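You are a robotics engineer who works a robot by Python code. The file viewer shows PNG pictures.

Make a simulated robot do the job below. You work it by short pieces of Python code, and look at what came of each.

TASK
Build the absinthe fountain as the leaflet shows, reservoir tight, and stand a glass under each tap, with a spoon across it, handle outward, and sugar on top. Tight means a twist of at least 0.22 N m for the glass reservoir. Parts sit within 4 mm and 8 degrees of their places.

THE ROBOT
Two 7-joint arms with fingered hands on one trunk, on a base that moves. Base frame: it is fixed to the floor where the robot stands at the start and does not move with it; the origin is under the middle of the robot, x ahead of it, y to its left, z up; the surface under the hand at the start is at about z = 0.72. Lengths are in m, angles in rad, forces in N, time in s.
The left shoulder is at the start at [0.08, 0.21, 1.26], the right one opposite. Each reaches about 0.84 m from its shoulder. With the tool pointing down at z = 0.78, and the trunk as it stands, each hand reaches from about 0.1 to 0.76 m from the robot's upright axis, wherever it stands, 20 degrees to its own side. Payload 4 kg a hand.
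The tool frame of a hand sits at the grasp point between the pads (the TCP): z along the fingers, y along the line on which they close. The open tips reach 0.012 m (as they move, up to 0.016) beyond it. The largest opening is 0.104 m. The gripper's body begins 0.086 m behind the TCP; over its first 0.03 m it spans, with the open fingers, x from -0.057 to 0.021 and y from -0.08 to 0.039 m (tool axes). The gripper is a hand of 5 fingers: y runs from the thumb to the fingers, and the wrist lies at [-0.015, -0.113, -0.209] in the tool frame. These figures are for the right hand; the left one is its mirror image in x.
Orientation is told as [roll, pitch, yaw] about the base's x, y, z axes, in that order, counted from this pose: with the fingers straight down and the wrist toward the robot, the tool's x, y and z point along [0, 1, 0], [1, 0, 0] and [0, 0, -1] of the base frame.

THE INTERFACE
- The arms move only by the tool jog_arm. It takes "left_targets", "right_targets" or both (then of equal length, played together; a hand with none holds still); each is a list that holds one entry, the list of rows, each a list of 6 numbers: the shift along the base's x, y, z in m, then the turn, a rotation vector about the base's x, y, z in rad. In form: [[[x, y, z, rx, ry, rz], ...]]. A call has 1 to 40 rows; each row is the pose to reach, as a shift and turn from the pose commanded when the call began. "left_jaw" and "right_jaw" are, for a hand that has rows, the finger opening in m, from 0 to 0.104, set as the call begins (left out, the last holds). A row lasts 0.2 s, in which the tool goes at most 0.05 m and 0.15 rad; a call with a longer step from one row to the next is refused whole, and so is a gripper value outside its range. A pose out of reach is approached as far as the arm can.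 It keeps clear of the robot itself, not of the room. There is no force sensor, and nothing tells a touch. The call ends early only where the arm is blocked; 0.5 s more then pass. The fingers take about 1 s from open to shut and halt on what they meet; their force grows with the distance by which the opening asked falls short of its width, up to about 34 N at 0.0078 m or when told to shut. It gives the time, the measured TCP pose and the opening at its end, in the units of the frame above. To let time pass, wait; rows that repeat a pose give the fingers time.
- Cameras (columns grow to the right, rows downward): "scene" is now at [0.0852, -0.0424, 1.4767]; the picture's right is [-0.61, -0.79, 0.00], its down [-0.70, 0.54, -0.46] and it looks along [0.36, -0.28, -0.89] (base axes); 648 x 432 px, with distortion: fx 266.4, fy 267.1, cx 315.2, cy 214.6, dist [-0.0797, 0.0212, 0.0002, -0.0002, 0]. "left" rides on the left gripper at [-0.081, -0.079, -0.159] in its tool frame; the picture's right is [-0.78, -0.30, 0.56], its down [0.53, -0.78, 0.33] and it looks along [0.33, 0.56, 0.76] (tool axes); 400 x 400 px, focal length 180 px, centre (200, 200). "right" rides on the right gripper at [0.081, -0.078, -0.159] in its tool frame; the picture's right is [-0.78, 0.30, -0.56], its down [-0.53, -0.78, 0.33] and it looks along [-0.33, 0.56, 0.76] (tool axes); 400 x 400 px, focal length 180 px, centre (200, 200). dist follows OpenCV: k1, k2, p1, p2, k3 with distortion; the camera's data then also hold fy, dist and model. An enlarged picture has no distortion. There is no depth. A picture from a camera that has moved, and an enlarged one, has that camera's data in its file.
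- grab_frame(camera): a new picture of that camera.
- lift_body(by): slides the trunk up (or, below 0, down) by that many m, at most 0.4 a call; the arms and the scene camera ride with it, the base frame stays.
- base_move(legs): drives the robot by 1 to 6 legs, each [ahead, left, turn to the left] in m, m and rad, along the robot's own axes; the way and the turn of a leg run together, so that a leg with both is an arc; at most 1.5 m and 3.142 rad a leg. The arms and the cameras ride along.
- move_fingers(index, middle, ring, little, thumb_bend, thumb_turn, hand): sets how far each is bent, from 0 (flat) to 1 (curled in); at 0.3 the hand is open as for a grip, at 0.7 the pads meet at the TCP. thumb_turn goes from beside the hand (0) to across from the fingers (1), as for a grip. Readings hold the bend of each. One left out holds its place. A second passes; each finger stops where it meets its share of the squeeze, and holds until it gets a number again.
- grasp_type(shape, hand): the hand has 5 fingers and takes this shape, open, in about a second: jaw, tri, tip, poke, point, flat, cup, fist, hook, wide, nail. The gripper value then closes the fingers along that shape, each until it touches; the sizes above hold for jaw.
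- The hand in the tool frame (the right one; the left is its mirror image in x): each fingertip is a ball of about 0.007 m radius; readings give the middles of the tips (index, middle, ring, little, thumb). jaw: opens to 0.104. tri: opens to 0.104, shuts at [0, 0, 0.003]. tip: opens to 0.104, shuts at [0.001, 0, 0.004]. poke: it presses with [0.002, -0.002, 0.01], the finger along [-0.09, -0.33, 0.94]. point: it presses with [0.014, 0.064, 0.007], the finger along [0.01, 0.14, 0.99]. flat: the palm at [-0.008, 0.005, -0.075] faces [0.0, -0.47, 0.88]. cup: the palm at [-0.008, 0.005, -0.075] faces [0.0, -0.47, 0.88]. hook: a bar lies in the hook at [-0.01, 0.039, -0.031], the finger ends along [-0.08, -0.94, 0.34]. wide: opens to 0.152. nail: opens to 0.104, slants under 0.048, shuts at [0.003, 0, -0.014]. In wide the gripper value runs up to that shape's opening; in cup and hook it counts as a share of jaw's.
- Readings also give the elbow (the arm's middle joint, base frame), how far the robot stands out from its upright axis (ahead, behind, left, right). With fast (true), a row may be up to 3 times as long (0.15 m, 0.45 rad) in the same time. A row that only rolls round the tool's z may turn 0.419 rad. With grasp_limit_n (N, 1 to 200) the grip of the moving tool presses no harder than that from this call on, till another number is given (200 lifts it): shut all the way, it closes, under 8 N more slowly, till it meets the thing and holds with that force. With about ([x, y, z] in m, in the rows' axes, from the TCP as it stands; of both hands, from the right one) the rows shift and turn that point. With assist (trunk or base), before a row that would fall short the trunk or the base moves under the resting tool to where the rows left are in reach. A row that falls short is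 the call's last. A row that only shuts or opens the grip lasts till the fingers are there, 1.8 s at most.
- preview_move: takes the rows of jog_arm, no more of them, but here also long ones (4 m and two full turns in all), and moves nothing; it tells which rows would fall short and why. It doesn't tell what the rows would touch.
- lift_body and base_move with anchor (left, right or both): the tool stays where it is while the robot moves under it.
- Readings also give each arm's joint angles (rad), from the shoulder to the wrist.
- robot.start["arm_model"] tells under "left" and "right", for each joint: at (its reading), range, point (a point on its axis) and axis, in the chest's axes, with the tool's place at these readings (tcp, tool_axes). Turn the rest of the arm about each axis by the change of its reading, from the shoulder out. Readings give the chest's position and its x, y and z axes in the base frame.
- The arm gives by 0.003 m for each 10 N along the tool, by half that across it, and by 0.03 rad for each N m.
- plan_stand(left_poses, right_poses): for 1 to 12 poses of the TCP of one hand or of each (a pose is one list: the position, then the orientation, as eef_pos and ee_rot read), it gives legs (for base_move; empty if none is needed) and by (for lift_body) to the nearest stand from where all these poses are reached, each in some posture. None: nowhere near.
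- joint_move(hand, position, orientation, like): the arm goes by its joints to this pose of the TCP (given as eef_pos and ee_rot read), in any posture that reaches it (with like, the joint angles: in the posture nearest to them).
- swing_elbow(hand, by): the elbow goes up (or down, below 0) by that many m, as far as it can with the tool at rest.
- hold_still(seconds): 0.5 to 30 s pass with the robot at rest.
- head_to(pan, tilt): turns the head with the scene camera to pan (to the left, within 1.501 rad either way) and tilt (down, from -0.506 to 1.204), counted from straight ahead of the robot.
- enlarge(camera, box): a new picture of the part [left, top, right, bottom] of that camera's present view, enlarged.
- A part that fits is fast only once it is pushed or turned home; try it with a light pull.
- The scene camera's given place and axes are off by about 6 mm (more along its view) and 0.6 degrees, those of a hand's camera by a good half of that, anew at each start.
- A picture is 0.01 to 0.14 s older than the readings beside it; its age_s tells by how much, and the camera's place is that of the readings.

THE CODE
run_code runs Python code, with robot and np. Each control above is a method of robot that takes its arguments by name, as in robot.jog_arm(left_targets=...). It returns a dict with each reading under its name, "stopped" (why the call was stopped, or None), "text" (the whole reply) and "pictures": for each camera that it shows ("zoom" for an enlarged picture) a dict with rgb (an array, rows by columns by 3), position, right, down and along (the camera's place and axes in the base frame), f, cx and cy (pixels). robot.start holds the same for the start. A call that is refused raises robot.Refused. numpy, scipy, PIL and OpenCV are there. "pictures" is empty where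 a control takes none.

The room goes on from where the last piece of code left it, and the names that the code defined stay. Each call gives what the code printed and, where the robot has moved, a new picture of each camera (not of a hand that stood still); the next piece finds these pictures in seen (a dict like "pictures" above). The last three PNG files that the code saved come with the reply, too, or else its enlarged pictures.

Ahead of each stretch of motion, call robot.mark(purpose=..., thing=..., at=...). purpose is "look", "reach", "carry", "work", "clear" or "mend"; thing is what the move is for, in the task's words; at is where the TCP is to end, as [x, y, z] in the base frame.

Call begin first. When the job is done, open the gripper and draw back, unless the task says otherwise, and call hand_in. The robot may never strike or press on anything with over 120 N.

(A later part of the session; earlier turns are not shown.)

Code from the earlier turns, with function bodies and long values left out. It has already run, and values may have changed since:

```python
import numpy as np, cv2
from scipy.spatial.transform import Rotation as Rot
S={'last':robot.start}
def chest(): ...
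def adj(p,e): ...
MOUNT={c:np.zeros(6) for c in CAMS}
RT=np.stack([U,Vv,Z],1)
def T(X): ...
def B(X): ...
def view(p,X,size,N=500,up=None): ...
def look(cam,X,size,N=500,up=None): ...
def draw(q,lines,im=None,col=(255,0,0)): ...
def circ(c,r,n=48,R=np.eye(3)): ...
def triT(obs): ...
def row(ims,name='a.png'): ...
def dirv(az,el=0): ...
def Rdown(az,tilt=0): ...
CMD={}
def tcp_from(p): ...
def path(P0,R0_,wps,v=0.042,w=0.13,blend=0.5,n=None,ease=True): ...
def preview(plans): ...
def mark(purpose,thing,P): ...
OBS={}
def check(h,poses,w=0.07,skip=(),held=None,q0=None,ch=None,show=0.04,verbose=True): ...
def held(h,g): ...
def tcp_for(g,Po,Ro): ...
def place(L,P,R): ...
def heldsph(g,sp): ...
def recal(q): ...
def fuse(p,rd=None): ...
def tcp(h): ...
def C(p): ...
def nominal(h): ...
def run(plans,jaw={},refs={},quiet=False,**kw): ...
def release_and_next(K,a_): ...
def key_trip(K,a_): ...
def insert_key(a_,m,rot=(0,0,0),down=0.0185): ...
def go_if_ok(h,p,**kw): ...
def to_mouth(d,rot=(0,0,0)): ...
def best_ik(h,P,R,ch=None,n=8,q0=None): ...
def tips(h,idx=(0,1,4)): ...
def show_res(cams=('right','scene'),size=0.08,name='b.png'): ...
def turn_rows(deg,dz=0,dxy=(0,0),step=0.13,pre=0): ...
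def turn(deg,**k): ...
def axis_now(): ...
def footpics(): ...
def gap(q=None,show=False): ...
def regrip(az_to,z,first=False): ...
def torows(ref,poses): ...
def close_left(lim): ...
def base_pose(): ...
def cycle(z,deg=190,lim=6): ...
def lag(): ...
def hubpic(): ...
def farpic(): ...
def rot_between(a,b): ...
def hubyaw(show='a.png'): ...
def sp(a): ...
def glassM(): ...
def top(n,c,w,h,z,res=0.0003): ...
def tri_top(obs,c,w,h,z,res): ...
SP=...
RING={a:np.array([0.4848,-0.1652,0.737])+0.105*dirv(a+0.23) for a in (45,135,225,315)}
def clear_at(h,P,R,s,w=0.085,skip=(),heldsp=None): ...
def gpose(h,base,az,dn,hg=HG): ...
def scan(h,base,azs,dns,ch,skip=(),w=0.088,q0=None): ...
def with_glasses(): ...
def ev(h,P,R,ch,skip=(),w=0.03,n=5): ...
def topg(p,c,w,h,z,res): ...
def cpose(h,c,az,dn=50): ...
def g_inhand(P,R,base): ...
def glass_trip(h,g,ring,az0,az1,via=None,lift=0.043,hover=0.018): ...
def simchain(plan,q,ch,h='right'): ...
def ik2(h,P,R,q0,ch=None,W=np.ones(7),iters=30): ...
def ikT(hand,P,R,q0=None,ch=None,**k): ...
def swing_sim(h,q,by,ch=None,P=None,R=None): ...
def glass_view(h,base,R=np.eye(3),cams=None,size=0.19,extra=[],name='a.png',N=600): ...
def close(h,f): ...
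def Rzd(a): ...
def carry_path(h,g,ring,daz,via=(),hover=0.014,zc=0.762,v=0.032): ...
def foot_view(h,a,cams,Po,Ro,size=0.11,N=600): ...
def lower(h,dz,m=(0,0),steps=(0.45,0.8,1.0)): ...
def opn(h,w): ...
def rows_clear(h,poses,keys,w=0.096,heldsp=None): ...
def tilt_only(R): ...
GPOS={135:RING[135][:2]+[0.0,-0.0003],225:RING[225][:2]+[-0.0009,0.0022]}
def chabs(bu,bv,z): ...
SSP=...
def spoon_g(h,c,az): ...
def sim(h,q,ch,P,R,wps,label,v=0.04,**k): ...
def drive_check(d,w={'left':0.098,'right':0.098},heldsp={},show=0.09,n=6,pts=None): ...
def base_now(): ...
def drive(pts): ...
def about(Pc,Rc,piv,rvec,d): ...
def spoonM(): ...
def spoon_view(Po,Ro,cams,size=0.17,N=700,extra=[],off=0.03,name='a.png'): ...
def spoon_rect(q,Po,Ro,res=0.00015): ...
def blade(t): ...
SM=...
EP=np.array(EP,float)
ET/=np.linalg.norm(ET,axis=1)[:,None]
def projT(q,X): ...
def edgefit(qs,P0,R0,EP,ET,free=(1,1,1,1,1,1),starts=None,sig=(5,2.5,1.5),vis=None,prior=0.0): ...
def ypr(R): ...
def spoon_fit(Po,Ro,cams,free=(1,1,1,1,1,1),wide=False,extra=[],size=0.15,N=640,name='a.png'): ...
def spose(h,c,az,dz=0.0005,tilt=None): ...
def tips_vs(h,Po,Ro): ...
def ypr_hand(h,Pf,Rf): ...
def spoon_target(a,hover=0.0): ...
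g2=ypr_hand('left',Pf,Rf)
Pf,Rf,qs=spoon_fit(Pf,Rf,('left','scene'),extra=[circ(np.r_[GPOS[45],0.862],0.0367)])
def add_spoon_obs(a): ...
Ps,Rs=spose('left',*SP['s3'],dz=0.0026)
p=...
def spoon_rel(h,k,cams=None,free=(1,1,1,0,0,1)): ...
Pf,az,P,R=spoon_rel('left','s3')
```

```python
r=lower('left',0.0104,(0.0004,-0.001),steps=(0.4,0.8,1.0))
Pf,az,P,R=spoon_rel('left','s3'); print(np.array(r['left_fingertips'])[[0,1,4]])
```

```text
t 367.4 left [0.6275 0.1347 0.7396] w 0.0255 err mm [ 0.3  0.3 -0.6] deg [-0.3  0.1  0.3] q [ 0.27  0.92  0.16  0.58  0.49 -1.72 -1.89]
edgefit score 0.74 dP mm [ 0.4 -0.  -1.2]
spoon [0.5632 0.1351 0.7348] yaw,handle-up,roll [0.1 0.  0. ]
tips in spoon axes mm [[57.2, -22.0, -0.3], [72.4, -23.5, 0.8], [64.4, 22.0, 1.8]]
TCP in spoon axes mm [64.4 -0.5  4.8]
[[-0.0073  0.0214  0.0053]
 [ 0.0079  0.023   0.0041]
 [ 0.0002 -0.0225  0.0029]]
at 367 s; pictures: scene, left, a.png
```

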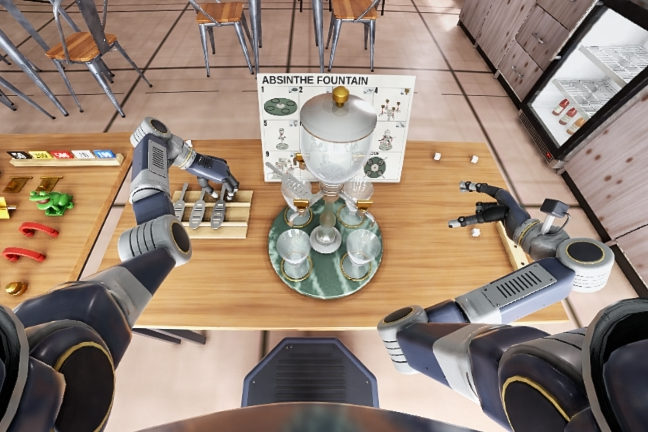

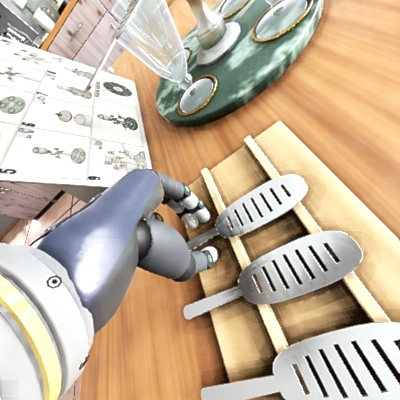

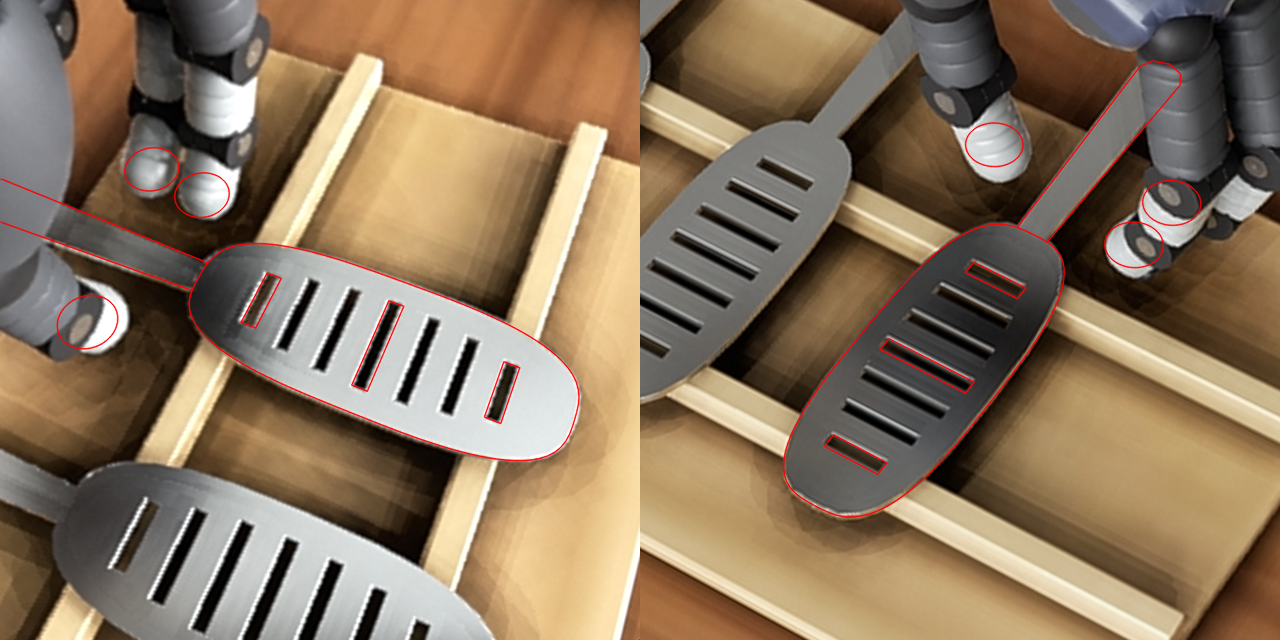

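```python
import os,glob
from PIL import Image
fs=sorted(glob.glob('*_zoom.png')+glob.glob('**/*_zoom.png',recursive=True),key=os.path.getmtime); print(os.getcwd(),len(fs),fs[-6:])
if fs:
    im=Image.open(fs[-1]); print(im.info)
print(qs[0].keys(), {k:(v if k!='rgb' else None) for k,v in qs[0]['raw'].items()})
```

```text
/workdir/runs/start0 749 ['pics/432_zoom.png', 'pics/086_zoom.png', 'pics/031_zoom.png', 'pics/1538_zoom.png', 'pics/1166_zoom.png', 'pics/1396_zoom.png']
{}
dict_keys(['position', 'right', 'down', 'along', 'f', 'cx', 'cy', 'rgb', 'raw']) {'position': array([ 0.4363, -0.2405,  1.0285]), 'right': array([-0.8567,  0.0115, -0.5157]), 'down': array([ 0.2397,  0.8943, -0.378 ]), 'along': array([ 0.4568, -0.4474, -0.7689]), 'f': 328.5, 'cx': 96.8, 'cy': 165.3, 'age_s': 0.095, 'rgb': None, 'cam': 'left'}
at 367 s; pictures: none, as the robot has not moved
```

```python
fs=sorted(glob.glob('pics/*'),key=lambda s:int(os.path.basename(s).split('_')[0]) if os.path.basename(s).split('_')[0].isdigit() else -1)
print(len(fs),fs[-130:])
```

```text
4424 ['pics/2119_left.png', 'pics/2119_left.json', 'pics/2120_left.json', 'pics/2120_left.png', 'pics/2121_zoom.png', 'pics/2121_zoom.json', 'pics/2122_scene.json', 'pics/2122_scene.png', 'pics/2123_zoom.json', 'pics/2123_zoom.png', 'pics/2124_left.png', 'pics/2124_left.json', 'pics/2125_left.json', 'pics/2125_left.png', 'pics/2126_scene.json', 'pics/2126_scene.png', 'pics/2127_zoom.png', 'pics/2127_zoom.json', 'pics/2128_scene.json', 'pics/2128_scene.png', 'pics/2129_zoom.png', 'pics/2129_zoom.json', 'pics/2130_left.png', 'pics/2130_left.json', 'pics/2131_zoom.json', 'pics/2131_zoom.png', 'pics/2132_left.json', 'pics/2132_left.png', 'pics/2133_zoom.json', 'pics/2133_zoom.png', 'pics/2134_right.json', 'pics/2134_scene.png',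 'pics/2134_scene.json', 'pics/2134_right.png', 'pics/2134_left.png', 'pics/2134_left.json', 'pics/2136_left.json', 'pics/2136_left.png', 'pics/2137_left.png', 'pics/2137_left.json', 'pics/2138_left.json', 'pics/2138_left.png', 'pics/2139_zoom.png', 'pics/2139_zoom.json', 'pics/2140_scene.json', 'pics/2140_scene.png', 'pics/2141_zoom.png', 'pics/2141_zoom.json', 'pics/2142_left.png', 'pics/2142_left.json', 'pics/2144_left.png', 'pics/2144_left.json', 'pics/2145_left.png', 'pics/2145_left.json', 'pics/2146_zoom.png', 'pics/2146_zoom.json', 'pics/2147_scene.png', 'pics/2147_scene.json', 'pics/2148_zoom.png', 'pics/2148_zoom.json', 'pics/2149_left.png', 'pics/2149_left.json', 'pics/2150_right.png', 'pics/2150_left.png', 'pics/2150_scene.png', 'pics/2150_scene.json', 'pics/2150_left.json', 'pics/2150_right.json', 'pics/2151_left.json', 'pics/2151_left.png', 'pics/2152_left.png', 'pics/2152_left.json', 'pics/2154_left.png', 'pics/2154_right.json', 'pics/2154_scene.png', 'pics/2154_left.json', 'pics/2154_right.png', 'pics/2154_scene.json', 'pics/2155_left.json', 'pics/2155_left.png', 'pics/2157_left.png', 'pics/2157_left.json', 'pics/2159_left.json', 'pics/2159_left.png', 'pics/2160_left.png', 'pics/2160_left.json', 'pics/2161_left.json', 'pics/2161_left.png', 'pics/2162_left.json', 'pics/2162_left.png', 'pics/2163_zoom.png', 'pics/2163_zoom.json', 'pics/2164_scene.json', 'pics/2164_scene.png', 'pics/2165_zoom.json', 'pics/2165_zoom.png', 'pics/2166_left.png', 'pics/2166_left.json', 'pics/2167_left.json', 'pics/2167_left.png', 'pics/2168_right.png', 'pics/2168_scene.json', 'pics/2168_right.json', 'pics/2168_left.png', 'pics/2168_left.json', 'pics/2168_scene.png', 'pics/2170_left.png', 'pics/2170_left.json', 'pics/2171_left.json', 'pics/2171_left.png', 'pics/2172_left.png', 'pics/2172_left.json',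 'pics/2173_left.png', 'pics/2173_left.json', 'pics/2174_zoom.json', 'pics/2174_zoom.png', 'pics/2175_scene.png', 'pics/2175_scene.json', 'pics/2176_zoom.json', 'pics/2176_zoom.png', 'pics/2177_left.png', 'pics/2177_left.json', 'pics/2178_left.png', 'pics/2178_left.json', 'pics/2179_left.json', 'pics/2179_right.png', 'pics/2179_scene.json', 'pics/2179_right.json', 'pics/2179_left.png', 'pics/2179_scene.png']
at 367 s; pictures: none, as the robot has not moved
```

```python
import json
def loadpic(f,cam):
    j=json.load(open(f.replace('.png','.json'))); p={k:(np.array(v) if isinstance(v,list) else v) for k,v in j.items()}
    p['rgb']=np.array(Image.open(f).convert('RGB')); p['cam']=cam; return p
print(json.load(open('pics/2174_zoom.json')))
zs=[f for f in fs if f.endswith('_zoom.png')][-75:]
for f in zs:
    p=loadpic(f,'left'); x=T(p['position'])
    if x[2]<0.95 and x[1]>0.1: print(f,x.round(4),p['f'],p['rgb'].shape)
```

```text
{'position': [0.5852, -0.0342, 0.8981], 'right': [-0.5896, 0.5846, -0.5573], 'down': [0.8041, 0.4899, -0.3369], 'along': [0.0761, -0.6467, -0.7589], 'f': 325.5, 'cx': 95.9, 'cy': 162.9, 'age_s': 0.082}
 (p)
pics/1934_zoom.png [0.5502 0.1553 0.9281] 344.2 (400, 400, 3)
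pics/1939_zoom.png [0.5502 0.1553 0.9281] 1160.3 (400, 400, 3)
pics/1949_zoom.png [0.5528 0.1563 0.8986] 749.3 (400, 400, 3)
pics/1958_zoom.png [0.5528 0.1562 0.8987] 307.4 (400, 400, 3)
pics/1964_zoom.png [0.5528 0.1562 0.8987] 274.6 (400, 400, 3)
pics/1968_zoom.png [0.5528 0.1562 0.8987] 327.0 (400, 400, 3)
pics/1977_zoom.png [0.552  0.1545 0.94  ] 328.5 (400, 400, 3)
pics/1982_zoom.png [0.552  0.1545 0.94  ] 380.6 (400, 400, 3)
pics/1986_zoom.png [0.552  0.1545 0.94  ] 354.4 (400, 400, 3)
pics/1990_zoom.png [0.552  0.1545 0.94  ] 415.8 (400, 400, 3)
pics/1994_zoom.png [0.552  0.1545 0.94  ] 1262.1 (400, 400, 3)
pics/2003_zoom.png [0.5213 0.1431 0.8878] 339.3 (400, 400, 3)
pics/2012_zoom.png [0.5205 0.1431 0.8857] 336.2 (400, 400, 3)
pics/2018_zoom.png [0.5205 0.1431 0.8857] 1073.7 (400, 400, 3)
pics/2024_zoom.png [0.5205 0.1431 0.8857] 836.5 (400, 400, 3)
pics/2028_zoom.png [0.5205 0.1431 0.8857] 685.1 (400, 400, 3)
pics/2030_zoom.png [0.5205 0.1431 0.8857] 476.4 (400, 400, 3)
pics/2034_zoom.png [0.5205 0.1431 0.8857] 225.5 (400, 400, 3)
pics/2042_zoom.png [0.5219 0.1428 0.8903] 345.9 (400, 400, 3)
pics/2053_zoom.png [0.5314 0.1278 0.8979] 327.0 (400, 400, 3)
pics/2062_zoom.png [0.5315 0.1277 0.8979] 328.5 (400, 400, 3)
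pics/2068_zoom.png [0.5315 0.1277 0.8979] 1219.3 (400, 400, 3)
pics/2080_zoom.png [0.541  0.1438 0.9069] 325.5 (400, 400, 3)
pics/2092_zoom.png [0.5401 0.1482 0.9222] 331.5 (400, 400, 3)
pics/2163_zoom.png [0.5445 0.2127 0.9069] 339.3 (400, 400, 3)
pics/2174_zoom.png [0.5462 0.2129 0.8981] 325.5 (400, 400, 3)
at 367 s; pictures: none, as the robot has not moved
```

```python
def mono(p,P0,az,free=(1,1,1,0,0,1),label=''):
    Pt_,Rt_=tcp_from(p); q=view(C(p),P0+0.015*dirv(az),0.15,640)
    P,R=edgefit([q],P0,Rzd(az),EP,ET,free,[np.r_[0,0,z,0,0,0] for z in (-1.5,0,1.5)],sig=(3,1.5))
    a=ypr(R); print('   ',label,'spoon',P.round(4),a,'TCP in spoon axes',np.round(Rzd(a[0]).T@(Pt_-P)*1e3,1)); return P,R,Pt_,Rt_
for n,P0,az,lab in [(1958,SP['s4'][0]*0+[0.5675,0.0757,0.736],2.8,'try1 closed'),(2003,np.array([0.567,0.0687,0.736]),8.3,'try2 free'),(2012,np.array([0.568,0.0572,0.736]),13.7,'try2 buckled'),
   (2053,np.array([0.5682,0.057,0.736]),14.5,'good open'),(2062,np.array([0.5683,0.058,0.736]),14.7,'good closed'),(2163,SP['s3'][0],0.2,'s3 hover'),(2174,SP['s3'][0],0.2,'s3 now')]:
    mono(loadpic('pics/%d_zoom.png'%n,'left'),P0,az,label=lab)
```

```text
edgefit score 0.12 dP mm [ 0.5 -0.   1.4]
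    try1 closed spoon [0.568  0.0757 0.7374] [1.4 0.  0. ] TCP in spoon axes [63.5 -1.   2.4]
edgefit score 0.12 dP mm [-1.  -0.1  0.8]
    try2 free spoon [0.566  0.0686 0.7368] [7.2 0.  0. ] TCP in spoon axes [63.6  1.6  2.6]
edgefit score 0.11 dP mm [-0.5 -0.1 -0.1]
    try2 buckled spoon [0.5675 0.0571 0.7359] [14.4  0.   0. ] TCP in spoon axes [63.7  5.4  1.1]
edgefit score 0.16 dP mm [-2.4  1.2 -2.7]
    good open spoon [0.5658 0.0582 0.7333] [8.2 0.  0. ] TCP in spoon axes [65.7  5.5  6.1]
edgefit score 0.17 dP mm [-2.4  1.6 -2.8]
    good closed spoon [0.5659 0.0596 0.7332] [8.4 0.  0. ] TCP in spoon axes [65.6  3.8  6.3]
edgefit score 0.88 dP mm [ 0.4 -0.9 -5.4]
    s3 hover spoon [0.5632 0.1342 0.7306] [0.3 0.  0. ] TCP in spoon axes [62.7  0.3 17.6]
edgefit score 0.88 dP mm [ 0.4  0.4 -0.4]
    s3 now spoon [0.5632 0.1355 0.7356] [0.4 0.  0. ] TCP in spoon axes [64.6 -1.2  4.1]
at 367 s; pictures: none, as the robot has not moved
```

```python
def C1(p):
    P,R=tcp_from(p); t,Rn=nominal(p['cam']); p=dict(p); p['position']=B(P+R@t); p['right'],p['down'],p['along']=(RT@R@Rn).T
    return adj(p,MOUNT[p['cam']]),P,R
def mono(p,P0,az,free=(1,1,1,0,0,1),label='',R0=None):
    c,Pt_,Rt_=C1(p); q=view(c,P0+0.015*dirv(az),0.15,640)
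    P,R=edgefit([q],P0,Rzd(az) if R0 is None else R0,EP,ET,free,[np.r_[0,0,z,0,0,0] for z in (-1.5,0,1.5)],sig=(3,1.5))
    a=ypr(R); d=Rzd(a[0]).T@(Pt_-P); print('   ',label,'spoon',P.round(4),a,'TCP in spoon axes',np.round(d*1e3,1)); return P,R,Pt_,Rt_,d
for n,P0,az,lab in [(1939*0+1934,np.array([0.5655,0.077,0.736]),-1.4,'try1 hover'),(1958,np.array([0.5675,0.0757,0.736]),2.8,'try1 closed'),(2003,np.array([0.567,0.0687,0.736]),8.3,'try2 free'),(2012,np.array([0.568,0.0572,0.736]),13.7,'try2 buckled'),
   (2053,np.array([0.5682,0.057,0.736]),14.5,'good open'),(2062,np.array([0.5683,0.058,0.736]),14.7,'good closed'),(2163,SP['s3'][0],0.2,'s3 hover'),(2174,SP['s3'][0],0.2,'s3 now')]:
    mono(loadpic('pics/%d_zoom.png'%n,'left'),P0,az,label=lab)
```

```text
edgefit score 0.86 dP mm [-0.3  0.2 -0.9]
    try1 hover spoon [0.5652 0.0772 0.7351] [-1.5  0.   0. ] TCP in spoon axes [63.3 -0.3 34. ]
edgefit score 0.83 dP mm [0.5 0.6 1. ]
    try1 closed spoon [0.568  0.0763 0.737 ] [3.2 0.  0. ] TCP in spoon axes [63.5 -3.7  2.8]
edgefit score 0.84 dP mm [-0.5  0.6  2.7]
    try2 free spoon [0.5665 0.0693 0.7387] [8.1 0.  0. ] TCP in spoon axes [63.  -0.1  0.6]
edgefit score 0.86 dP mm [-1.2  1.5  1.2]
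    try2 buckled spoon [0.5668 0.0587 0.7372] [14.  0.  0.] TCP in spoon axes [63.9  4.2 -0.2]
edgefit score 0.90 dP mm [0.1 0.5 0.1]
    good open spoon [0.5683 0.0575 0.7361] [14.6  0.   0. ] TCP in spoon axes [63.7 -0.6  3.3]
edgefit score 0.93 dP mm [-0.2  1.2  0.7]
    good closed spoon [0.5681 0.0592 0.7367] [14.7  0.   0. ] TCP in spoon axes [63.6 -2.4  2.8]
edgefit score 0.88 dP mm [-0.4 -0.5 -0.9]
    s3 hover spoon [0.5624 0.1346 0.7351] [0.5 0.  0. ] TCP in spoon axes [63.4 -0.2 13.1]
edgefit score 0.88 dP mm [ 0.6  0.6 -0.3]
    s3 now spoon [0.5634 0.1357 0.7357] [0.4 0.  0. ] TCP in spoon axes [64.3 -1.3  4. ]
at 367 s; pictures: none, as the robot has not moved
```

```python
def mono_now(h,P0,az,**k):
    q=look(h,P0+0.015*dirv(az),0.15,640); return mono(q['raw'],P0,az,**k)
r=lower('left',0.0016,(-0.0003,0),steps=(1.0,))
d=mono_now('left',SP['s3'][0],0.3)[-1]
Pf,az,P,R=spoon_rel('left','s3'); print(np.array(r['left_fingertips'])[[0,1,4]])
if 0.0012<d[2]<0.0033:
    r=close('left',9)
    Pf,Rf,qs=spoon_fit(SP['s3'][0],Rzd(0.3),('left','scene'),extra=tips('left')); tips_vs('left',Pf,Rf); gS=ypr_hand('left',Pf,Rf)
```

```text
t 367.9 left [0.627  0.1353 0.7381] w 0.0255 err mm [ 0.1  0.9 -0.5] deg [-0.3  0.2  0.2] q [ 0.27  0.92  0.16  0.58  0.49 -1.71 -1.9 ]
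edgefit score 0.86 dP mm [-0.1  1.   0. ]
     spoon [0.5627 0.1361 0.736 ] [0.1 0.  0. ] TCP in spoon axes [64.4 -0.6  1.9]
edgefit score 0.70 dP mm [-0.  -0.1 -1.3]
spoon [0.5628 0.135  0.7347] yaw,handle-up,roll [0.1 0.  0. ]
tips in spoon axes mm [[57.0, -21.3, -1.8], [72.3, -22.8, -0.7], [64.2, 22.7, 0.3]]
TCP in spoon axes mm [64.2  0.2  3.3]
[[-0.0073  0.0214  0.0053]
 [ 0.0079  0.023   0.0041]
 [ 0.0002 -0.0225  0.0029]]
t 369.2 left [0.6271 0.1354 0.7383] w 0.0041 err mm [ 0.2  0.9 -0.3] deg [-0.3  0.1  0.2] q [ 0.27  0.92  0.16  0.58  0.49 -1.71 -1.9 ]
[[-0.0087  0.008   0.0046]
 [ 0.0087  0.0098  0.0041]
 [ 0.     -0.012   0.0036]]
edgefit score 0.71 dP mm [ 0.1  2.4 -1.1]
spoon [0.5629 0.1375 0.7349] yaw,handle-up,roll [-1.2  0.2  0.7]
tips in spoon axes mm [[55.8, -9.0, -1.3], [73.2, -10.3, -0.9], [63.9, 11.3, -0.7]]
in hand mm [-64.2  -2.7   3.5] x axis [ 1.     0.031 -0.006] y axis [ 0.031 -0.999 -0.018]
at 369 s; pictures: scene, left, a.png
```

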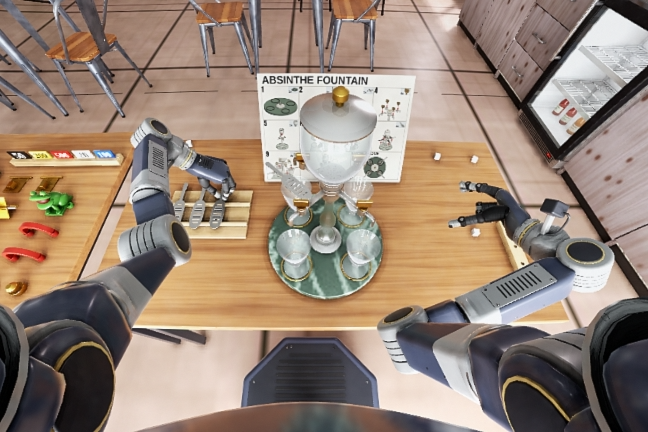

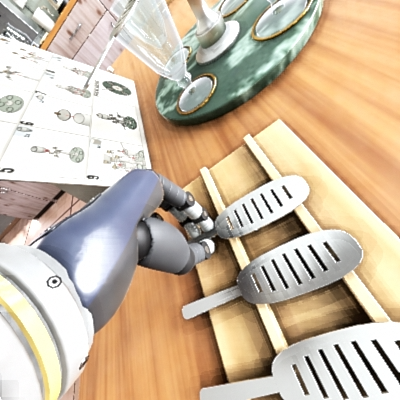

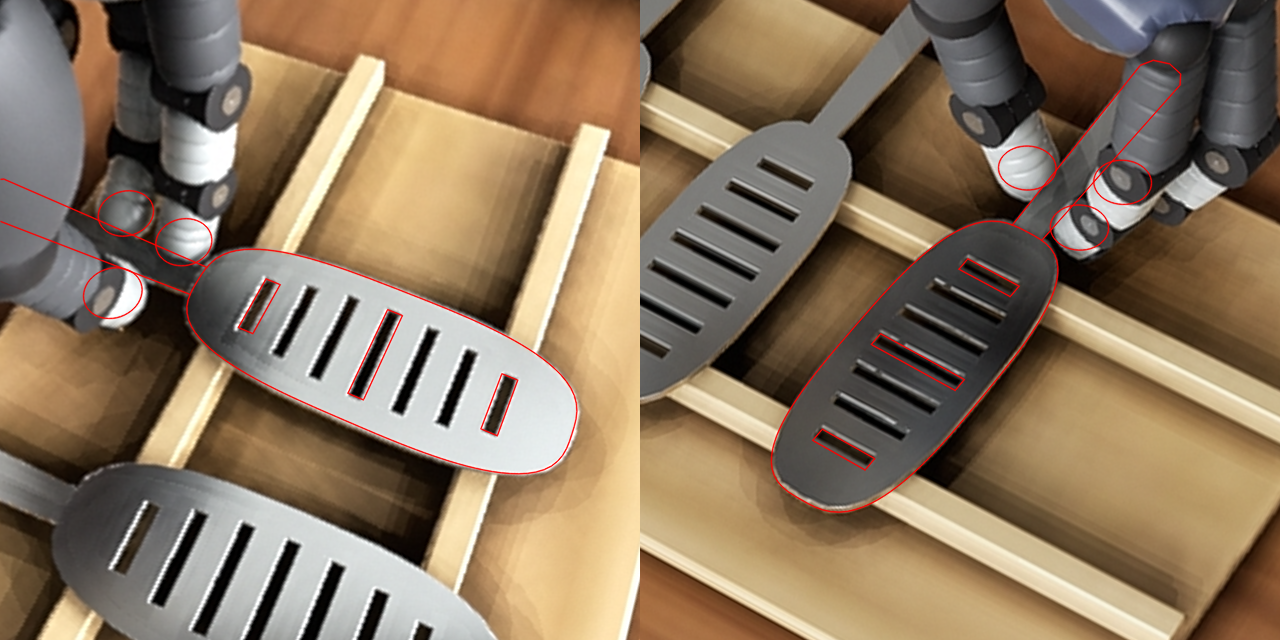

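```python
mark('carry','spoon',spose('left',RING[135]+[0,0,0.128],135)[0])
Pc,Rc=CMD['left']
r=run({'left':[(Pc+[0,0,z],Rc) for z in (0.003,0.008,0.014,0.019)]},refs={'left':CMD['left']}); print(np.array(r['left_fingertips'])[[0,1,4]])
Pf,Rf,qs=spoon_fit(*held('left',gS),('left','scene'),wide=True,extra=tips('left'))
tips_vs('left',Pf,Rf); g2=ypr_hand('left',Pf,Rf)
```

```text
t 370.4 left [0.6261 0.134  0.7581] w 0.0041 err mm [-0.8 -0.5  0.5] deg [-0.3  0.2  0.3] q [ 0.27  0.92  0.16  0.64  0.49 -1.77 -1.86]
[[-0.0089  0.007   0.0037]
 [ 0.0082  0.0076  0.0038]
 [ 0.     -0.012   0.0036]]
edgefit score 0.80 dP mm [ 0.2 -0.6 -4.7]
spoon [0.562  0.1354 0.75  ] yaw,handle-up,roll [-0.5  5.7  0.6]
tips in spoon axes mm [[55.5, -8.1, -1.0], [72.5, -8.4, -2.9], [63.9, 11.1, -2.1]]
in hand mm [-64.   -2.2   8.2] x axis [ 0.995  0.02  -0.103] y axis [ 0.018 -1.    -0.016]
at 370 s; pictures: scene, left, a.png
```

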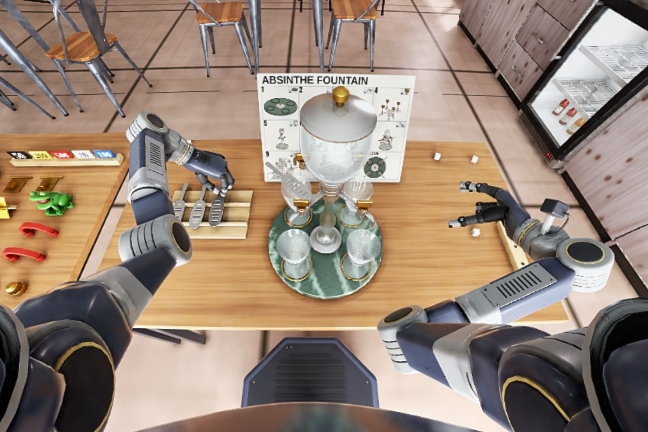

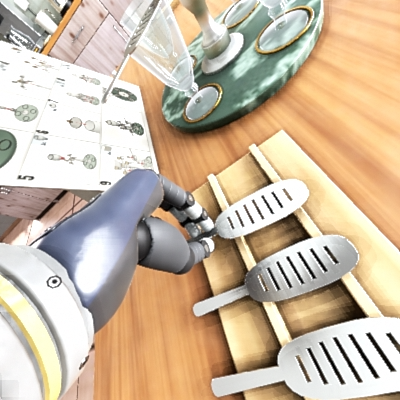

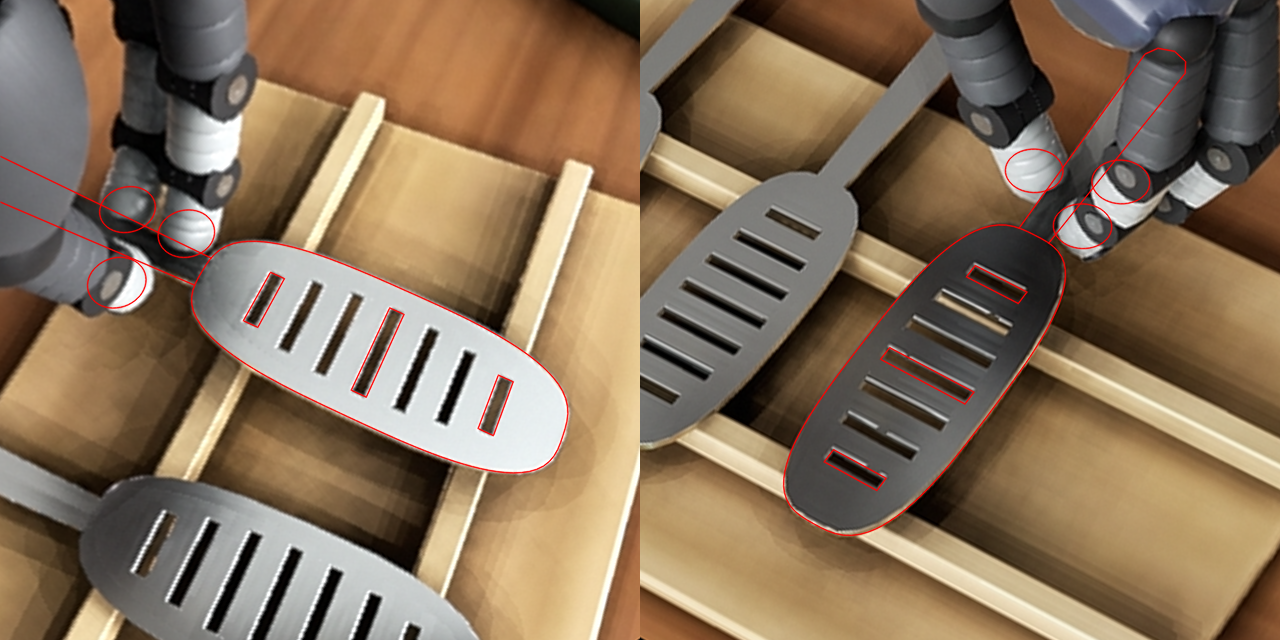

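```python
gS=g2; hs=heldsph(gS,SSP)
P,R=tcp('left'); Pt,Rt=tcp_for(gS,np.array([0.555,0.13,0.79]),Rzd(80))
pc=path(P,R,[(P+[0,0,0.02],None),(Pt,Rt)],v=0.024,w=0.11)
print(len(pc),Pt)
q=check('left',pc,w=0.008,held=hs,skip=('table',),show=0.06)
Bs=(-0.11,-0.15,1.25); dB=np.array(Bs)-T(chest()[0]); print(dB)
Ph,Rh=tcp_for(gS,*spoon_target(135,0.011))
pF=path(Pt+dB,Rt,[(Ph+[-0.015,0.05,0.012],Rh),(Ph+[0,0,0.008],Rh),(Ph,Rh)],v=0.024,w=0.1)
check('left',pF,q0=q,ch=chabs(*Bs),w=0.008,held=hs,show=0.05)
r=go_if_ok('left',pc)
Pf,Rf,qs=spoon_fit(*held('left',gS),('left','scene'),extra=tips('left'))
tips_vs('left',Pf,Rf); g2=ypr_hand('left',Pf,Rf)
```

```text
16 [0.5671 0.1934 0.7916]
left 16 rows; ik err 0.000 max dq 0.10 marg 0.20 | end q=[ 0.12  0.4   0.46  1.6   0.32 -1.51 -0.65] ep=0.000 er=0.00 marg=0.50 elbow=[0.24 0.09 0.87] wrist=[0.46 0.25 1.  ]
   near: ['spoons/held 8mm r0 s10', 'spoons/hand 13mm r0 s16']
[-0.1709 -0.0239  0.1   ]
left 15 rows; ik err 0.000 max dq 0.19 marg 0.37 | end q=[-0.6   0.27  0.11  1.67 -0.64 -1.63  1.2 ] ep=0.000 er=0.00 marg=0.38 elbow=[0.02 0.02 0.96] wrist=[ 0.26 -0.1   1.08]
   near: ['G135/held 7mm r14 s2', 'G135/hand 15mm r14 s0', 'column/held 39mm r14 s10', 'arm135/hand 42mm r14 s20', 'res/hand 44mm r14 s28', 'spout135/hand 47mm r14 s20']
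t 374.0 left [0.5683 0.1935 0.7901] w 0.0 err mm [ 1.2  0.  -1.6] deg [0.3 0.2 0.1] q [ 0.11  0.4   0.48  1.6   0.31 -1.51 -0.66]
edgefit score 0.39 dP mm [ 3.6 12.  17.5]
spoon [0.56   0.142  0.8057] yaw,handle-up,roll [ 47.9 -43.7  26.2]
tips in spoon axes mm [[38.4, 25.9, -4.1], [51.7, 37.4, -2.1], [41.8, 33.7, -7.6]]
in hand mm [-53.4  -0.2 -10.4] x axis [0.67  0.39  0.632] y axis [ 0.74  -0.427 -0.52 ]
at 374 s; pictures: scene, left, a.png
```

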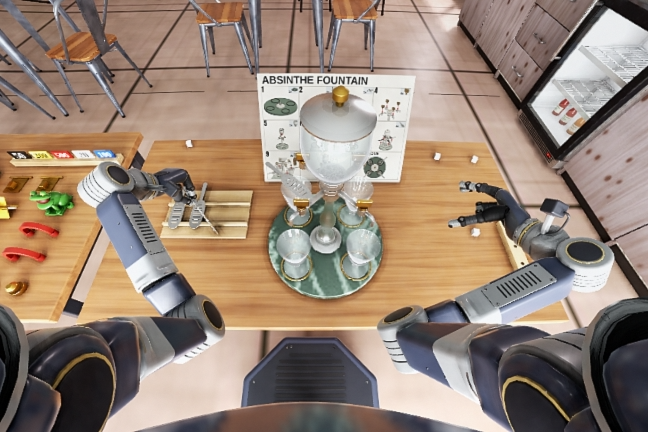

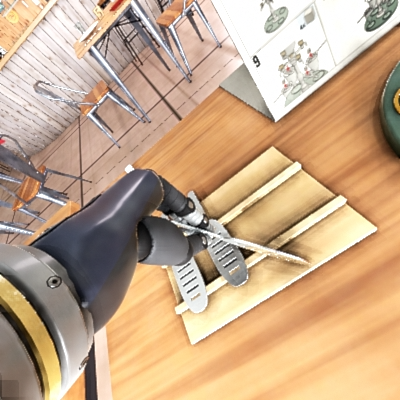

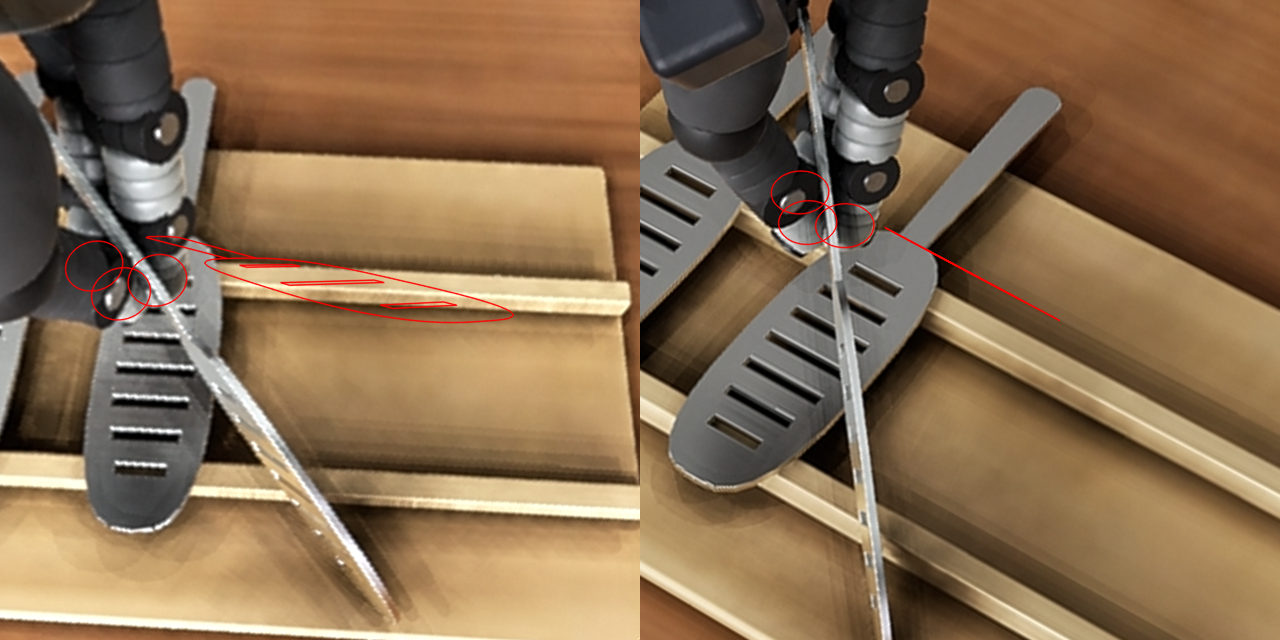

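```python
import inspect
P,R=tcp('left'); print(P, R.round(3)); print(np.array(S['last']['left_fingertips']), S['last']['left_width'])
print({k:v for k,v in S['last'].items() if k not in('pictures','text')})
X=np.array([0.55,0.17,0.765])
qs=[look('scene',X,0.22,760),look('left',X,0.22,760)]
row(qs if False else [draw(q,[]) for q in qs],'a.png')
row([draw(q,tips('left',(0,1,2,3,4))) for q in qs],'b.png')
print(qs[0].keys())
```

```text
[0.5683 0.1935 0.7901] [[ 0.153  0.988 -0.005]
 [ 0.983 -0.153 -0.099]
 [-0.098  0.01  -0.995]]
[[-0.0088  0.0004  0.0027]
 [ 0.0088  0.0023  0.004 ]
 [ 0.0249 -0.0061 -0.0642]
 [ 0.0359 -0.0073 -0.0689]
 [-0.001  -0.0045  0.0028]] 0.0
{'stopped': None, 't': 374.0, 'left_eef_pos': [0.5968, -0.0608, 0.7894], 'left_ee_rot': [-0.098, -0.01, -0.583], 'left_width': 0.0, 'left_shape': 'tri', 'left_bend': [0.71, 0.71, 1.0, 1.0, 0.7, 1.0], 'left_fingertips': [[-0.0088, 0.0004, 0.0027], [0.0088, 0.0023, 0.004], [0.0249, -0.0061, -0.0642], [0.0359, -0.0073, -0.0689], [-0.001, -0.0045, 0.0028]], 'left_joint angles': [0.11, 0.398, 0.475, 1.604, 0.312, -1.511, -0.658], 'left_elbow': [0.2536, -0.0216, 0.8658], 'right_eef_pos': [0.2597, -0.6241, 0.885], 'right_ee_rot': [0.962, 0.001, -0.952], 'right_width': 0.0981, 'right_shape': 'tri', 'right_bend': [0.31, 0.31, 0.95, 0.96, 0.33, 0.97], 'right_fingertips': [[0.0091, 0.0572, 0.0027], [-0.0076, 0.0563, 0.0035], [-0.0247, -0.0085, -0.0553], [-0.036, -0.0092, -0.0616], [-0.0001, -0.0583, 0.002]], 'right_joint angles': [-0.171, 0.325, 1.286, 1.88, 0.782, -1.717, -0.042], 'right_elbow': [0.0778, -0.3673, 0.8641], "left joints allow a turn about the tool's z of": [2.793, -3.665], 'trunk travel left (down, up)': [-0.525, 0.315], 'robot x, y, heading': [-0.0019, -0.1399, -0.432], 'stands out': [0.555, 0.27, 0.428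, 0.489], 'chest position': [0.0033, -0.139, 1.1495], 'chest axes': [[0.9072, -0.4207, -0.0021], [0.4207, 0.9072, 0.0], [0.0019, -0.0009, 1.0]], 'head pan, tilt': [0.0, 1.002]}
dict_keys(['position', 'right', 'down', 'along', 'f', 'cx', 'cy', 'rgb', 'raw'])
at 374 s; pictures: a.png, b.png
```

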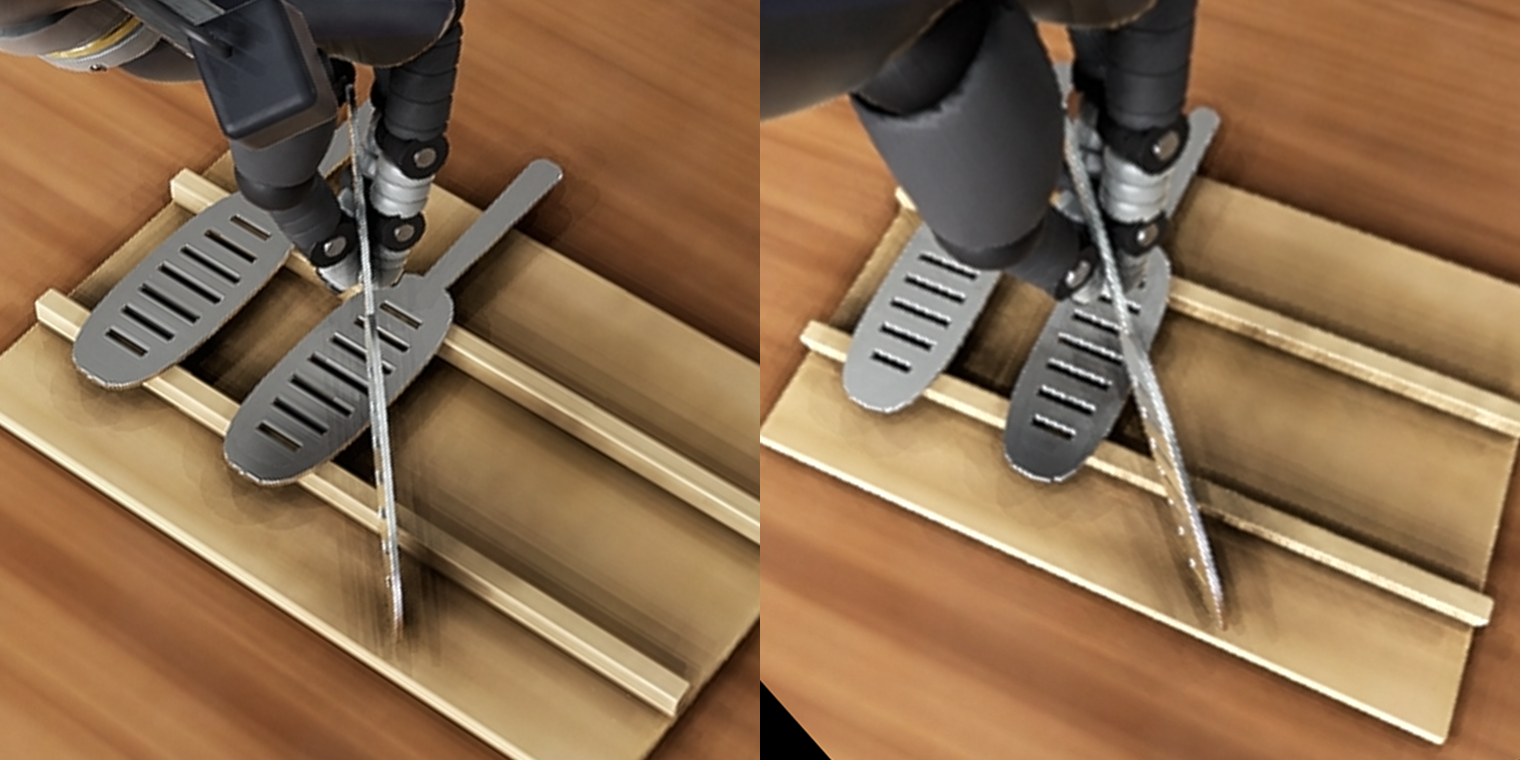

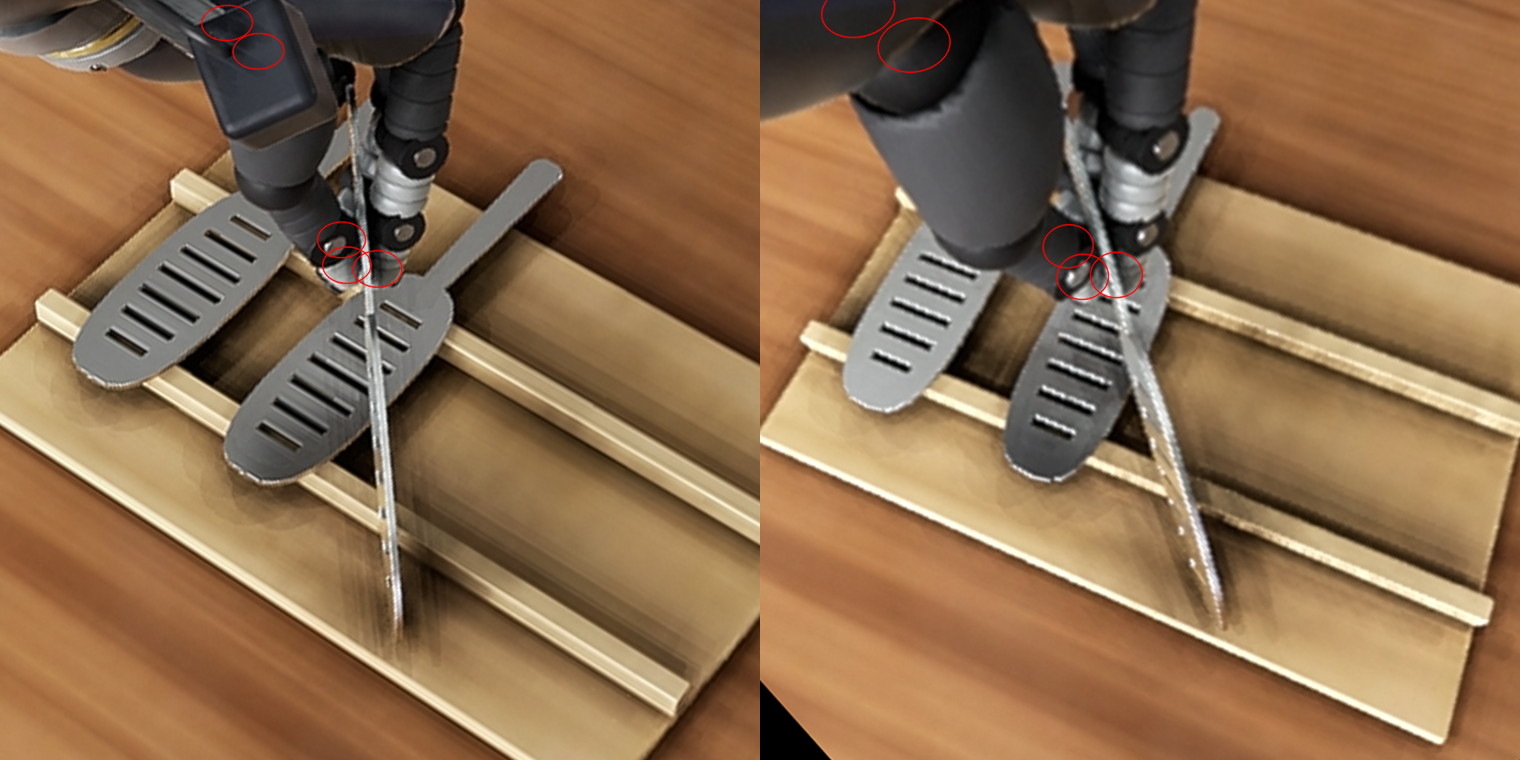

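```python
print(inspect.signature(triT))
for nm,a,b in [('tip',(400,641),(462,628)),('neck',(368,315),(373,340)),('end',(350,88),(315,92))]:
    try: print(nm,triT([(qs[0],a),(qs[1],b)]))
    except Exception as e: print(e)
print([np.round(q['position'],3) for q in qs])
print(len(SM),[np.array(s).shape for s in SM]); print(np.round(np.array(SM[0])[::3],4))
qz=[look('scene',np.array([0.54,0.165,0.76]),0.15,760),look('left',np.array([0.545,0.165,0.765]),0.14,760)]
row([draw(q,[]) for q in qz],'a.png')
```

```text
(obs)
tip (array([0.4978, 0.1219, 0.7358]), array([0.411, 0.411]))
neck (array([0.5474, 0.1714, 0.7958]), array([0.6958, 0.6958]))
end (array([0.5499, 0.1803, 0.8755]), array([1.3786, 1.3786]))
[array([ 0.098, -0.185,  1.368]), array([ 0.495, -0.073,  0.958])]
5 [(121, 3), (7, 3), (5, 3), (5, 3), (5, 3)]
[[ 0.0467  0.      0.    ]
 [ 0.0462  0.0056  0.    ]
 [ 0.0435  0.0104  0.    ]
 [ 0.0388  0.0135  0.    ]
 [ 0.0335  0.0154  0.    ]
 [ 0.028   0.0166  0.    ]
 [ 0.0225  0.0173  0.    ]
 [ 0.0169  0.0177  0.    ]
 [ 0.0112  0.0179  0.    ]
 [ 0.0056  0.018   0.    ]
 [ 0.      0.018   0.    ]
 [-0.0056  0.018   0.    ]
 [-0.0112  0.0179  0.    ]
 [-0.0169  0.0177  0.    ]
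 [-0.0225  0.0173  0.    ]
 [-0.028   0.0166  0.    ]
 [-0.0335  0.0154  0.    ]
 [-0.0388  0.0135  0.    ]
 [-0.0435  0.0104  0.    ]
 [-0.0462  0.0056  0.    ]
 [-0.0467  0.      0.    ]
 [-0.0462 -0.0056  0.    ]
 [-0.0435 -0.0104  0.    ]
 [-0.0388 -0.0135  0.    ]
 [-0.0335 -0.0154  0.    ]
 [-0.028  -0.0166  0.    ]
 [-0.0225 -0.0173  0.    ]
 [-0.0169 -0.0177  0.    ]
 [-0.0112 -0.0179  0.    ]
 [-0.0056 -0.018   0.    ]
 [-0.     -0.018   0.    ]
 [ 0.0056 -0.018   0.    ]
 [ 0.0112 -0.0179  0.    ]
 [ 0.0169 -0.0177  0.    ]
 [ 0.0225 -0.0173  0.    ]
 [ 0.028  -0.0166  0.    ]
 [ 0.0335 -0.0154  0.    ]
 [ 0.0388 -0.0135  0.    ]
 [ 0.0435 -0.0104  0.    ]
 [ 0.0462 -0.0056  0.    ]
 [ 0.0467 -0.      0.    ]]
at 374 s; pictures: a.png
```

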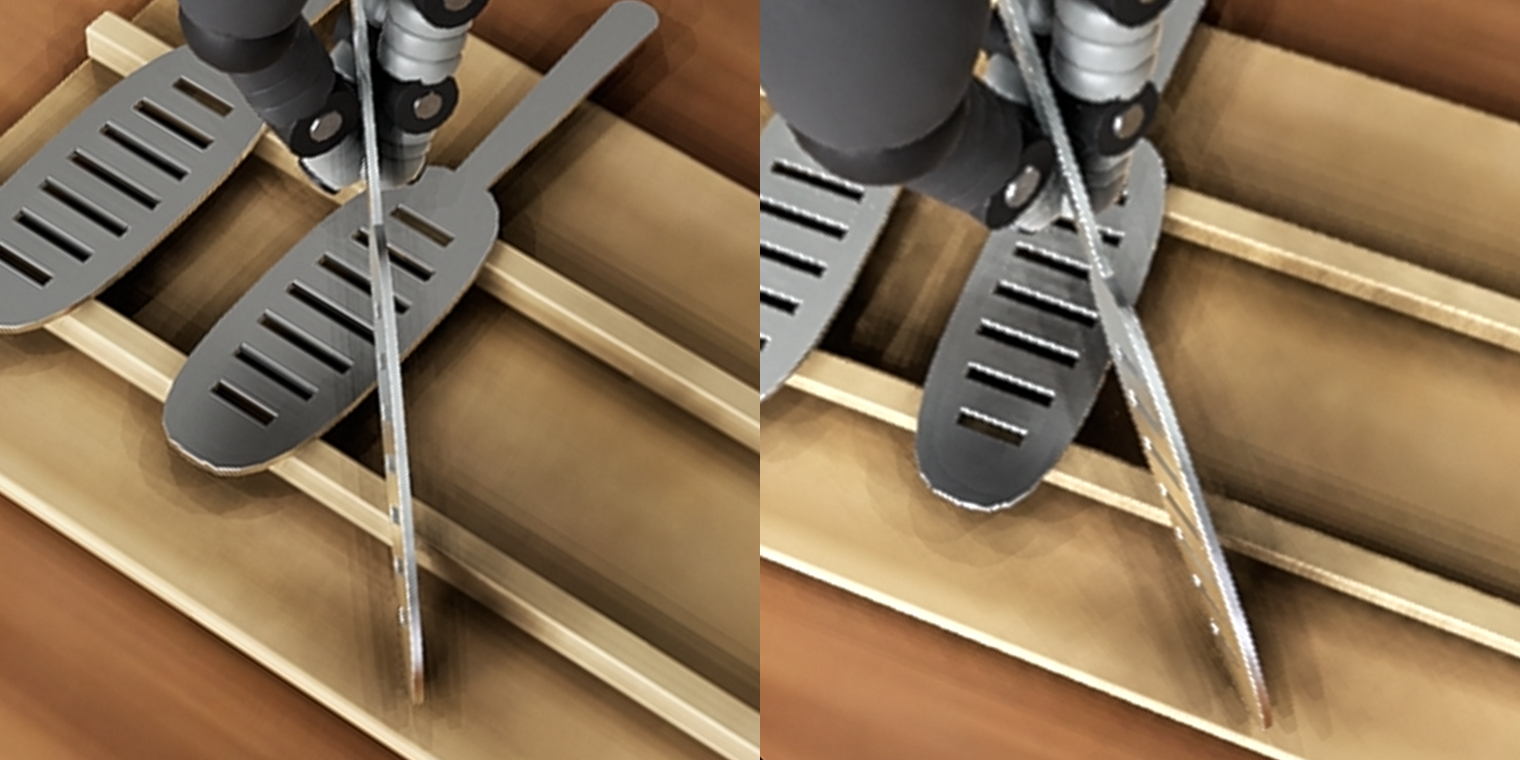

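```python
X=np.array([0.54,0.165,0.775])
qr=look('right',X,0.22,760)
row([draw(qr,[]),draw(qr,tips('left'))],'a.png')
```

```text
at 374 s; pictures: a.png
```

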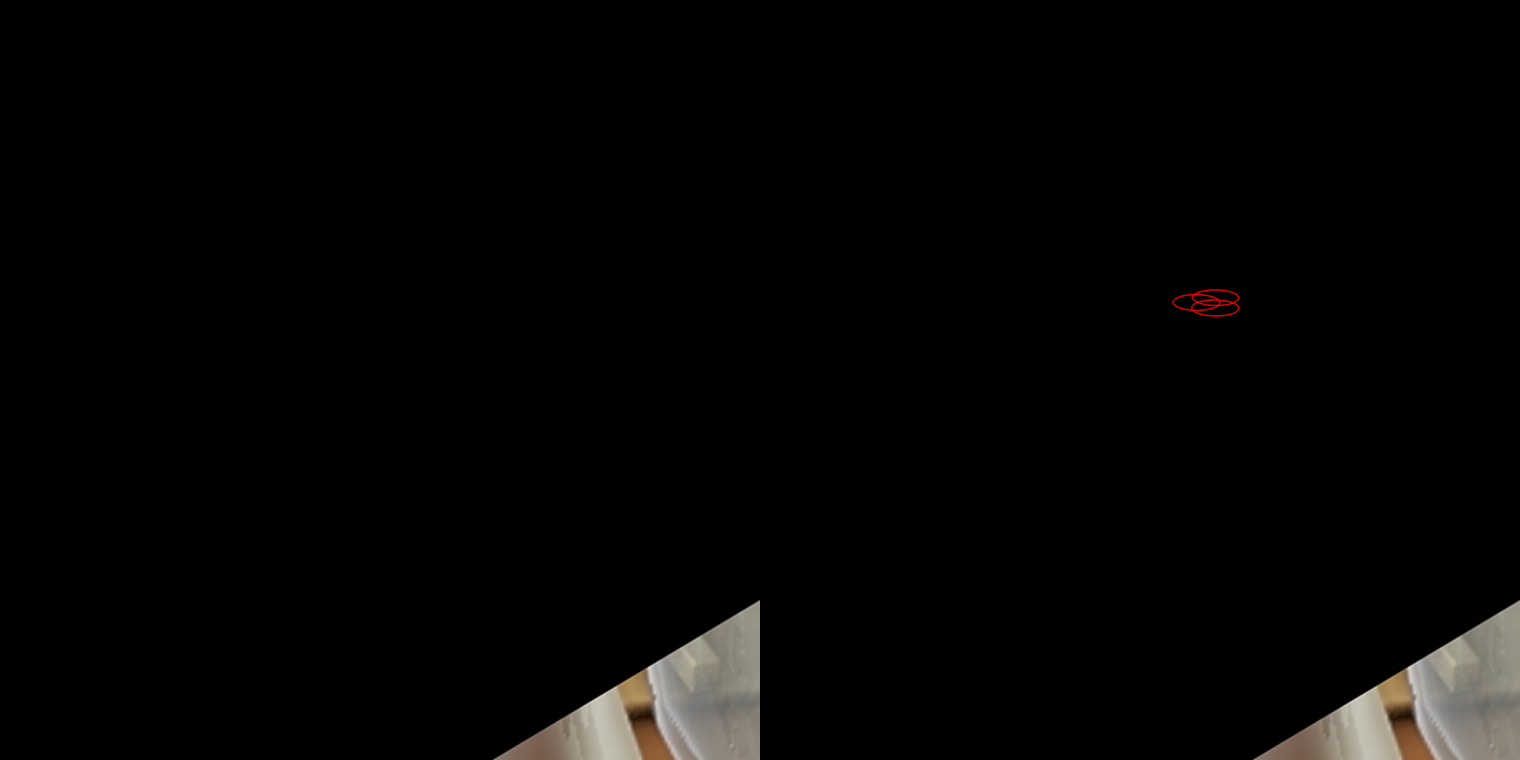

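```python
from scipy.optimize import least_squares
print(np.round(np.array(SM[1]),4))
qs=[look('scene',np.array([0.55,0.17,0.785]),0.2,900),look('left',np.array([0.55,0.17,0.785]),0.19,900)]
def Rsp(az,pit,roll): return Rzd(az)@Rot.from_rotvec([0,-np.radians(pit),0]).as_matrix()@Rot.from_rotvec([np.radians(roll),0,0]).as_matrix()
tip=np.array([0.4978,0.1219,0.7358])
R0=Rsp(45,33,90); P0=tip+R0@np.array([0.0467,0,0])
row([draw(q,[]) for q in qs],'a.png')
row([draw(q,place(SM,P0,R0)) for q in qs],'b.png')
```

```text
[[ 0.0465  0.0042  0.    ]
 [ 0.107   0.0058  0.    ]
 [ 0.1102  0.004   0.    ]
 [ 0.1115  0.      0.    ]
 [ 0.1102 -0.004   0.    ]
 [ 0.107  -0.0058  0.    ]
 [ 0.0465 -0.0042  0.    ]]
at 374 s; pictures: a.png, b.png
```

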